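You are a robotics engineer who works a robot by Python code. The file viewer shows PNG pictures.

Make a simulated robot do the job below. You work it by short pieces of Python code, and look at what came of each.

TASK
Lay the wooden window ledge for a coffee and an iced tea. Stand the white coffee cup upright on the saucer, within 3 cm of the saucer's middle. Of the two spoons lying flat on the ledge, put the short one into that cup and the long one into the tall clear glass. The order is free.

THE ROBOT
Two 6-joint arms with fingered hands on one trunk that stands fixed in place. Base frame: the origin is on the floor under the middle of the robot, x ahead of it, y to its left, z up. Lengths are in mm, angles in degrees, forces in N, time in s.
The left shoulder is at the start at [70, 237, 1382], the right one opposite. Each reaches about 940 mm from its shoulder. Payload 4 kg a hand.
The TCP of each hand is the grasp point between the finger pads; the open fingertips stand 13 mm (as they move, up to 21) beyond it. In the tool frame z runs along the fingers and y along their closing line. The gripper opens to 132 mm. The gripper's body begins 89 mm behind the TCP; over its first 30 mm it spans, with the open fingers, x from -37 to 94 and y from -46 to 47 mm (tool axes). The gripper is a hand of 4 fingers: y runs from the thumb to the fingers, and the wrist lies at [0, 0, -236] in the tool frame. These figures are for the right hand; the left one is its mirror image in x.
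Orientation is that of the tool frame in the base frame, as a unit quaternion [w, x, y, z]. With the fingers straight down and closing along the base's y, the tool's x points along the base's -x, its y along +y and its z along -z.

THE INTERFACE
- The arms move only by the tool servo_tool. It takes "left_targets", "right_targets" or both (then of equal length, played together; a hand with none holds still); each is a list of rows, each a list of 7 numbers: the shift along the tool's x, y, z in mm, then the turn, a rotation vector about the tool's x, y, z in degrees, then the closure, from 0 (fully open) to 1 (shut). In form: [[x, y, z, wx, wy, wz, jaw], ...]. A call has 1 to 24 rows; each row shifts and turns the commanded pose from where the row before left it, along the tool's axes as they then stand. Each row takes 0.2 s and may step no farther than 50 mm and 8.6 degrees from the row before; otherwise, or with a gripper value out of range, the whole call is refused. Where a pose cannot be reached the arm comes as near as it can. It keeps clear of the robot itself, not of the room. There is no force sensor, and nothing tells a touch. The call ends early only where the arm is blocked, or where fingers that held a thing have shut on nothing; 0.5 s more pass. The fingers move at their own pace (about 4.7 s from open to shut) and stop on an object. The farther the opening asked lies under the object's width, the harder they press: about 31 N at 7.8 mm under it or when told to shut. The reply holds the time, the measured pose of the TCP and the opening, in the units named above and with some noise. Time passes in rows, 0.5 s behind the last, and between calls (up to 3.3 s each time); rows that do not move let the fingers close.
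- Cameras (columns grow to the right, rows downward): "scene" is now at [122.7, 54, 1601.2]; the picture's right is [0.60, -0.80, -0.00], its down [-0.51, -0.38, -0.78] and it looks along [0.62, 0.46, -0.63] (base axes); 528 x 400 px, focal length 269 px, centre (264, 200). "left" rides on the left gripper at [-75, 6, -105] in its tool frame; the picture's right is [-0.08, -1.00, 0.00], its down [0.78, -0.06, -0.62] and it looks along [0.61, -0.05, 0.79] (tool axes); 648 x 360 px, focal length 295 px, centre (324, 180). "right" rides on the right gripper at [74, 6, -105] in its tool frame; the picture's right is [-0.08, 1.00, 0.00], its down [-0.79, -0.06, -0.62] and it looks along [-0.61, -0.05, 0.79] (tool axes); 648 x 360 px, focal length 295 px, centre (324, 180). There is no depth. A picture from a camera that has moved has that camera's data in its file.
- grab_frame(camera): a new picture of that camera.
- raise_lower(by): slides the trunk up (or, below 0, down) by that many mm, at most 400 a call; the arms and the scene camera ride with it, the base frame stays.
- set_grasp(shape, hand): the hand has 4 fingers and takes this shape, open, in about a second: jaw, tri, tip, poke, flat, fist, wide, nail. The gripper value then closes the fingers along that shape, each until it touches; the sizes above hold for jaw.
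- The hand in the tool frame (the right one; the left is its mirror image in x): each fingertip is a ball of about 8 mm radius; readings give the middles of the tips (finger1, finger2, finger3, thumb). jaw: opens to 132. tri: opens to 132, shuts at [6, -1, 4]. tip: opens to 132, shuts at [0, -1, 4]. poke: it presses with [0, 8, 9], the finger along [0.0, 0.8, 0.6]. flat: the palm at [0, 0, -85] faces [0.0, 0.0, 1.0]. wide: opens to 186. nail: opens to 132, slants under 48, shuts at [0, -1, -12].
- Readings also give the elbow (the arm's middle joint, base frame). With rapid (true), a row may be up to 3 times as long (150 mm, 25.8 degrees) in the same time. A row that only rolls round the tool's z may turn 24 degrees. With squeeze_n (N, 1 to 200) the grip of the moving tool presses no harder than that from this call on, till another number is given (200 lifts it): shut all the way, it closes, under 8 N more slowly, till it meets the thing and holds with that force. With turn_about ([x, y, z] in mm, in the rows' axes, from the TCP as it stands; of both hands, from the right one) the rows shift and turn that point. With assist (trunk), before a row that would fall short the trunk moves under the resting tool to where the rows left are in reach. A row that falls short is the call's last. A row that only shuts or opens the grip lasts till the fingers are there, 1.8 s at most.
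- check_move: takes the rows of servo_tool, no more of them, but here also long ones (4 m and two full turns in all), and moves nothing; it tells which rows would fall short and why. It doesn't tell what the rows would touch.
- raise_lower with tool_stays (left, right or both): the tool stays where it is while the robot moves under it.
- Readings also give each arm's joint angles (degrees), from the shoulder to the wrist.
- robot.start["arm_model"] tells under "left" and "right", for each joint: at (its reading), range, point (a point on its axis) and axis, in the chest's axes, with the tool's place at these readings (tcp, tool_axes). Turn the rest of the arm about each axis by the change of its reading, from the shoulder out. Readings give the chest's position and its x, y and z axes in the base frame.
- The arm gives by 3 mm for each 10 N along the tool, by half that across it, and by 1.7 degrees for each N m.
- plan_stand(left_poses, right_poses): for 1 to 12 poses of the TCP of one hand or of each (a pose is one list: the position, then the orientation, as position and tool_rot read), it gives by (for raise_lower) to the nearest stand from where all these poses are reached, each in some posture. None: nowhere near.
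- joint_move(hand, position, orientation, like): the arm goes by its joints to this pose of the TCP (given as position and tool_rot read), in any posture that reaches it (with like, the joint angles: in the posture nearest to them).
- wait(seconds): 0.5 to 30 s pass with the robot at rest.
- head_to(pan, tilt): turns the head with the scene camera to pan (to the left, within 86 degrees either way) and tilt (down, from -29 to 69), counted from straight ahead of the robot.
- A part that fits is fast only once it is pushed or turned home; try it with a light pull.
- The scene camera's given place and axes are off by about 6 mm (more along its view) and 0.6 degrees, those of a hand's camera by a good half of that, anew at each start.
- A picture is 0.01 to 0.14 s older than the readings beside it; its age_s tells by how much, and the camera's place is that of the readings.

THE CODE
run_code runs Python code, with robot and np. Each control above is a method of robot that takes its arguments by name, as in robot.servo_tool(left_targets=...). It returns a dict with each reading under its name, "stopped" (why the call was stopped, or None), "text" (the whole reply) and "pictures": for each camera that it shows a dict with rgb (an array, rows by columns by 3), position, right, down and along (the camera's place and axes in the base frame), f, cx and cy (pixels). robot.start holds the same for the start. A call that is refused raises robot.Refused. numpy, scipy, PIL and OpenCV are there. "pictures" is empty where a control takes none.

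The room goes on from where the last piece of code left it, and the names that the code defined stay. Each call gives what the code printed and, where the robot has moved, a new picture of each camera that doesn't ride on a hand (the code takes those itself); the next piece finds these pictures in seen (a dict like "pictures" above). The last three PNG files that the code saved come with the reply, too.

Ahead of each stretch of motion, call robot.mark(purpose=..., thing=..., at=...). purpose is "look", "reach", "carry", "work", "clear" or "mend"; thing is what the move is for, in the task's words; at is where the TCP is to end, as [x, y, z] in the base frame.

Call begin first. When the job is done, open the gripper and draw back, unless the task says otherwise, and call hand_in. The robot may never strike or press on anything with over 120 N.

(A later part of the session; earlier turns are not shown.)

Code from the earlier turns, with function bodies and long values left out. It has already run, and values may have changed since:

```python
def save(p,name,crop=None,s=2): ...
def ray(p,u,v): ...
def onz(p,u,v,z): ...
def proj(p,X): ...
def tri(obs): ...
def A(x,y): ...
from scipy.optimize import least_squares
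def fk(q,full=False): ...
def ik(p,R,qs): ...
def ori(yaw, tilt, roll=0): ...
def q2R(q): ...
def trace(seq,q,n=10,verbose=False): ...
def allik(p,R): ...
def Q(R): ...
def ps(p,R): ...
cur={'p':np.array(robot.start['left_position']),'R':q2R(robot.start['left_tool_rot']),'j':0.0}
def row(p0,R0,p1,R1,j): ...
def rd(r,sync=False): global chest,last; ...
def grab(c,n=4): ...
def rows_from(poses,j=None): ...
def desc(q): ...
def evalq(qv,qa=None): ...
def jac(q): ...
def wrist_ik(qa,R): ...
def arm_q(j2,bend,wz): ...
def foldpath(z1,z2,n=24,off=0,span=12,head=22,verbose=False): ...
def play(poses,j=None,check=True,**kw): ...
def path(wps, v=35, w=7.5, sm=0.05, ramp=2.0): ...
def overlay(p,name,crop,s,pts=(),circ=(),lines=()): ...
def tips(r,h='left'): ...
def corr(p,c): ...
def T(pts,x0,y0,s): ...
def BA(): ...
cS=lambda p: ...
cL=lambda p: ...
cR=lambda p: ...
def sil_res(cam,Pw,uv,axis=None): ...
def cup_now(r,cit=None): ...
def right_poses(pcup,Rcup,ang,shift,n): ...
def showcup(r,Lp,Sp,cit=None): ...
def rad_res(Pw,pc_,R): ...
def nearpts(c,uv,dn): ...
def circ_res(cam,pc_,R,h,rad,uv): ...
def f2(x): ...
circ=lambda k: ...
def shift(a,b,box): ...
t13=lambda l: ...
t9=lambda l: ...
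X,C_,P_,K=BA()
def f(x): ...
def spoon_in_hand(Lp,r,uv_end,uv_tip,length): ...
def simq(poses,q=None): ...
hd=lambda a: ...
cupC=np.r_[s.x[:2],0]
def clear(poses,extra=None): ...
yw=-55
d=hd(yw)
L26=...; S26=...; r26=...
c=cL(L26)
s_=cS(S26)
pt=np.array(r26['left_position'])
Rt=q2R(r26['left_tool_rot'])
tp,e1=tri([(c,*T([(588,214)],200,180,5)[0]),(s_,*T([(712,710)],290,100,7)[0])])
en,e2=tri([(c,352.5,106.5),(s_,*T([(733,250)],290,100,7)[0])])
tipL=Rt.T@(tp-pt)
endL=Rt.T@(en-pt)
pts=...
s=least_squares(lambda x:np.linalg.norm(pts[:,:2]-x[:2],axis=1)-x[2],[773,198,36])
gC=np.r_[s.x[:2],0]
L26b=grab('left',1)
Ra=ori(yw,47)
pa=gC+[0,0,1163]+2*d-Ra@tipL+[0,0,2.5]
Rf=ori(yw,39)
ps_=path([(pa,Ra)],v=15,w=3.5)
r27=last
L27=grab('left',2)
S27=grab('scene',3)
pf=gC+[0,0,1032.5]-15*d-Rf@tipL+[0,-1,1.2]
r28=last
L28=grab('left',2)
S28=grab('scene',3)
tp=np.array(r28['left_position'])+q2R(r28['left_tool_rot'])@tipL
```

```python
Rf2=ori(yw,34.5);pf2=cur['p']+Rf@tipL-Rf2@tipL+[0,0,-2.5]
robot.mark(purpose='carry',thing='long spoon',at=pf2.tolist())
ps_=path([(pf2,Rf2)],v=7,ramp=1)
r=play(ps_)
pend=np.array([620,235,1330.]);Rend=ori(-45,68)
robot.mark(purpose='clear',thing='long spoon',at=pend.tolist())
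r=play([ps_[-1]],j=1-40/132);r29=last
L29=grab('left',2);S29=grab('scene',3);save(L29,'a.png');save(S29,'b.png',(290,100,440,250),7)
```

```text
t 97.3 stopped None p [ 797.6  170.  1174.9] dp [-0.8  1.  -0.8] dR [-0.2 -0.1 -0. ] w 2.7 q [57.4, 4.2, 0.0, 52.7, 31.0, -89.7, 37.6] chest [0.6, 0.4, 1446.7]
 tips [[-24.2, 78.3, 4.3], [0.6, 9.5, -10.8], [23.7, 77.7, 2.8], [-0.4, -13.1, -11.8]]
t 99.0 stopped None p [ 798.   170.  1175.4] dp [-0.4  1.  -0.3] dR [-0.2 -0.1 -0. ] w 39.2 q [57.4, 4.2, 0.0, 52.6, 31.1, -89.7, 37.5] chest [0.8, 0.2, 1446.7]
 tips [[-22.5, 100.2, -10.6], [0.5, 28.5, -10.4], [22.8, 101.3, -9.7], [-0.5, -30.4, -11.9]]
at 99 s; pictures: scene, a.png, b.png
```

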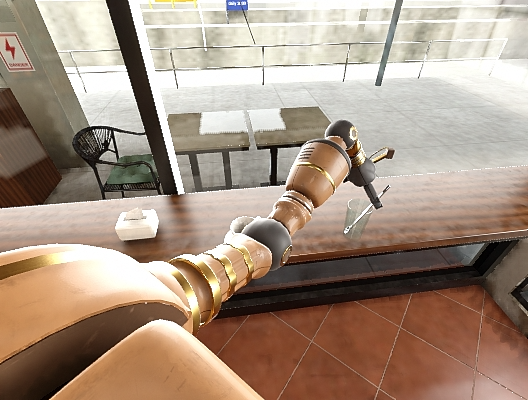

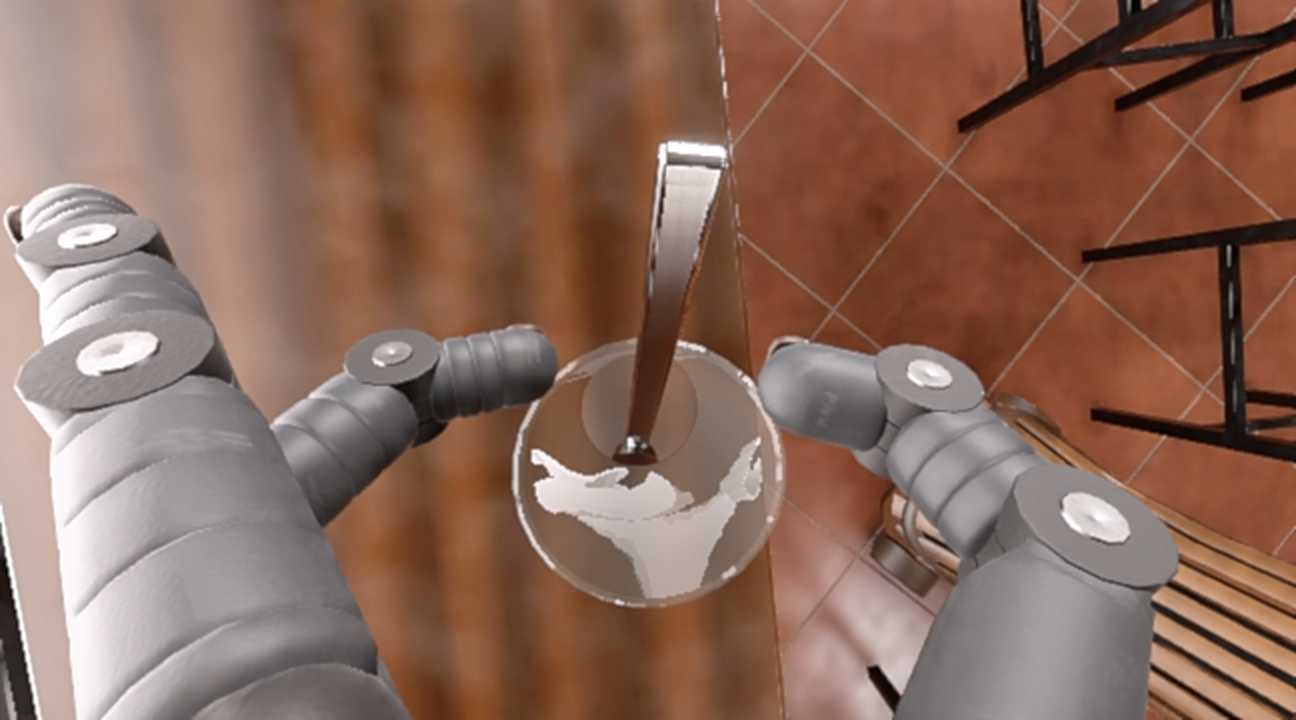

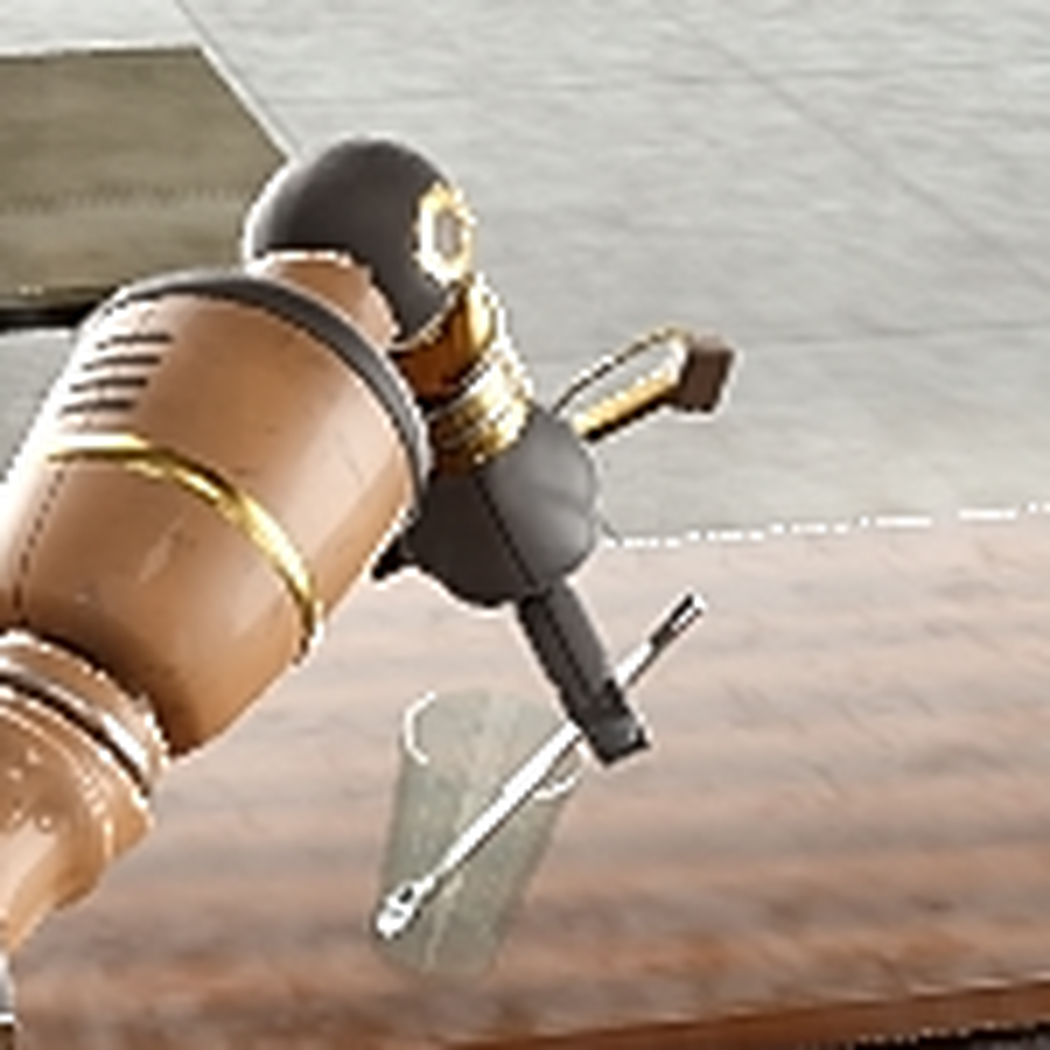

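```python
w1=cur['p']-95*Rf2[:,2]
ps_=path([(w1,ori(yw,38)),(pend,Rend)],v=25,sm=0.05)
print(simq(ps_)[1],clear(ps_))
robot.mark(purpose='clear',thing='long spoon',at=pend.tolist())
r=play(ps_,j=[cur['j']]*2+[0.0]*(len(ps_)-2));r30=last
L30=grab('left',3);S30=grab('scene',5);save(L30,'a.png')
overlay(cS(S30),'b.png',(100,150,420,280),4,pts=np.r_[circ(K['saucer'])[::6],circ([774,200.7,1146.5,36.5])[::8]])
save(S30,'c.png',(210,195,290,270),12)
print('cup - saucer',np.linalg.norm(cupC[:2]-K['saucer'][:2]))
```

```text
end [ 23.  40.   0. 116.  75. -67.  71.] err 0.0 margin [ 89.  28.  28.  89.  15. 101.] maxJ2 40 minJ6 67 step 8 n 13 {'glass': 34, 'cup': 246, 'handle': 253, 'sp': 206}
t 102.1 stopped None p [ 617.7  237.5 1330.7] dp [-2.3  2.5  0.7] dR [-0.1  0.  -0.4] w 131.2 q [22.9, 41.0, 0.0, 116.0, 76.0, -66.3, 71.8] chest [0.6, 0.3, 1446.7]
 tips [[-23.2, 98.7, -8.9], [0.0, 73.8, 4.5], [23.8, 100.6, -9.9], [0.3, -75.8, 2.5]]
cup - saucer 2.615291435848644
at 102 s; pictures: scene, a.png, b.png, c.png
```

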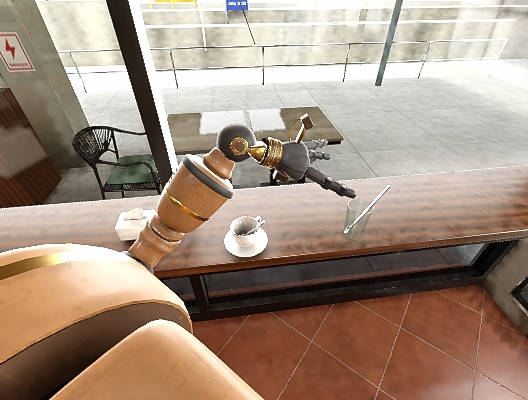

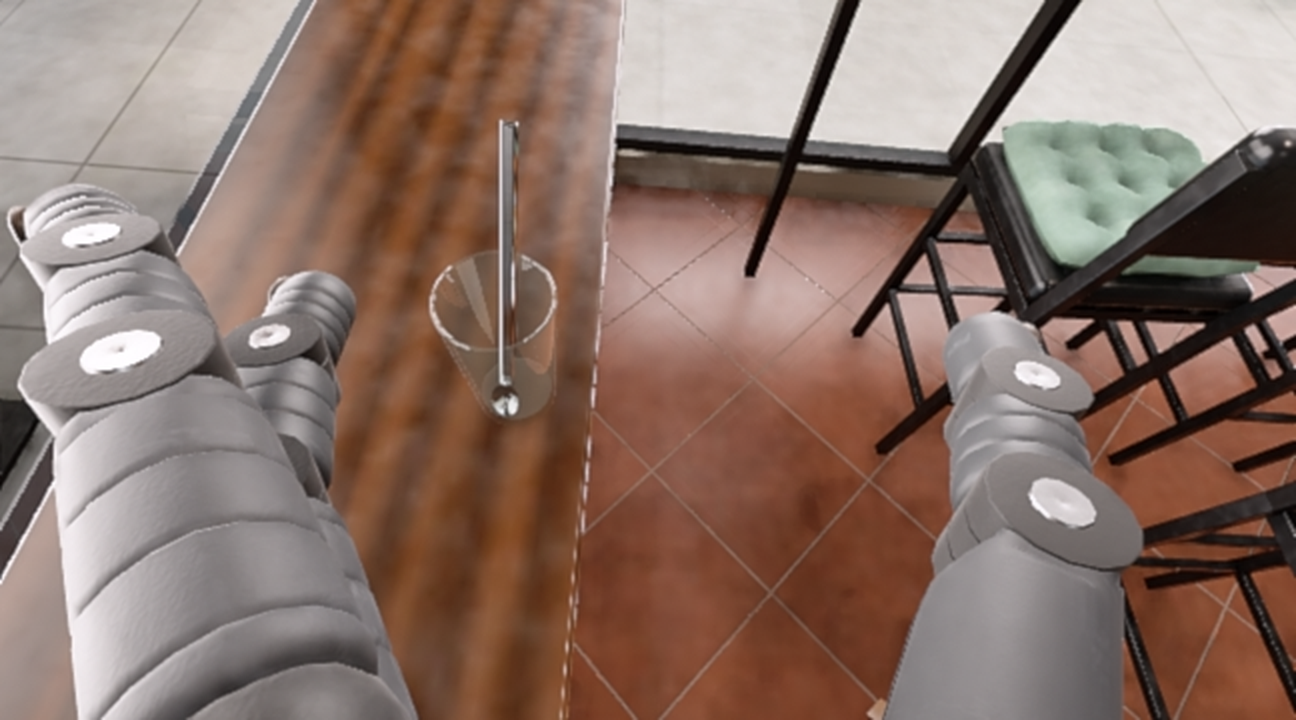

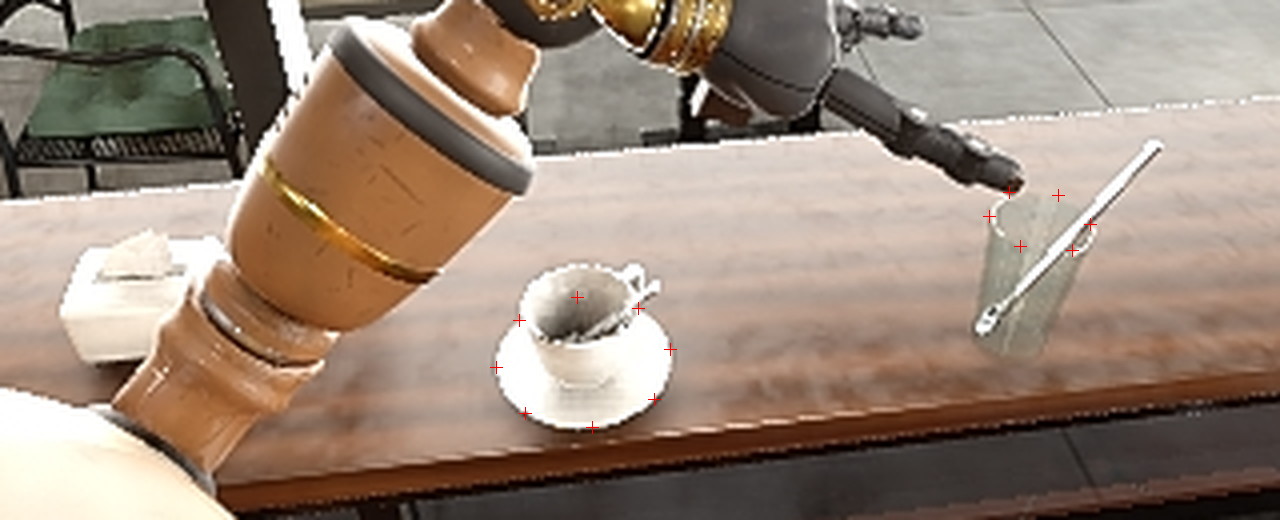

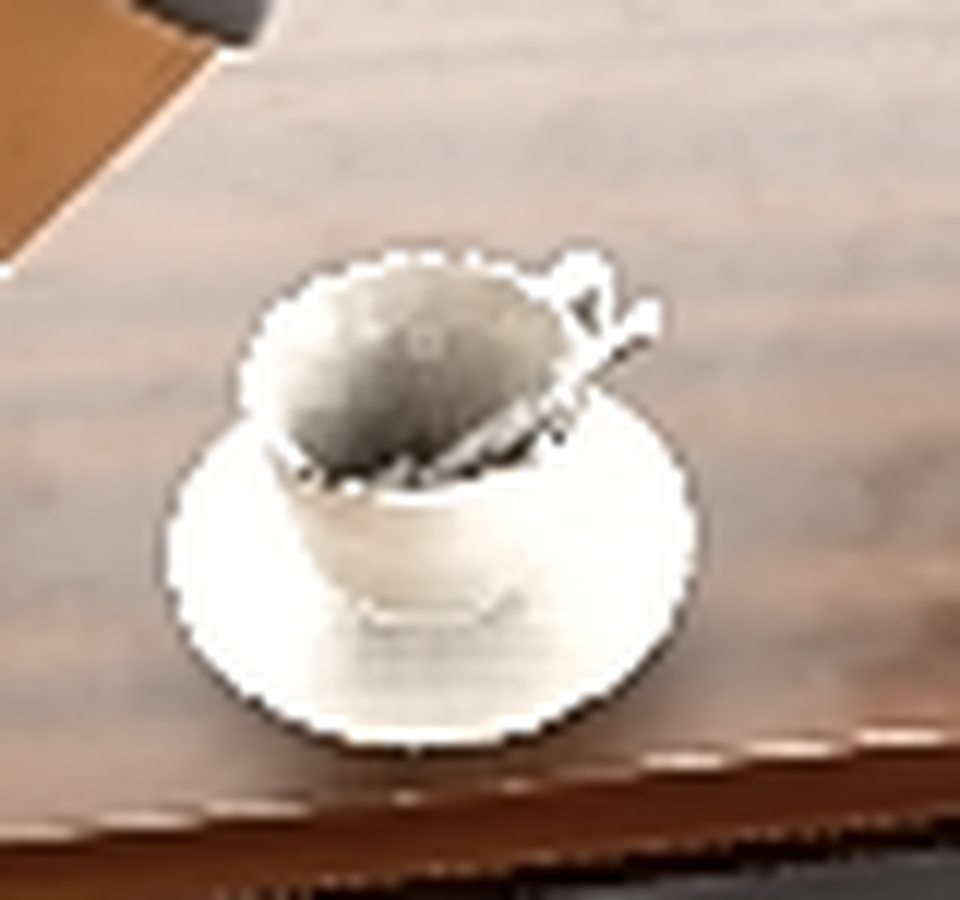

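Request:
hand_in()

```text
Handed in.
```

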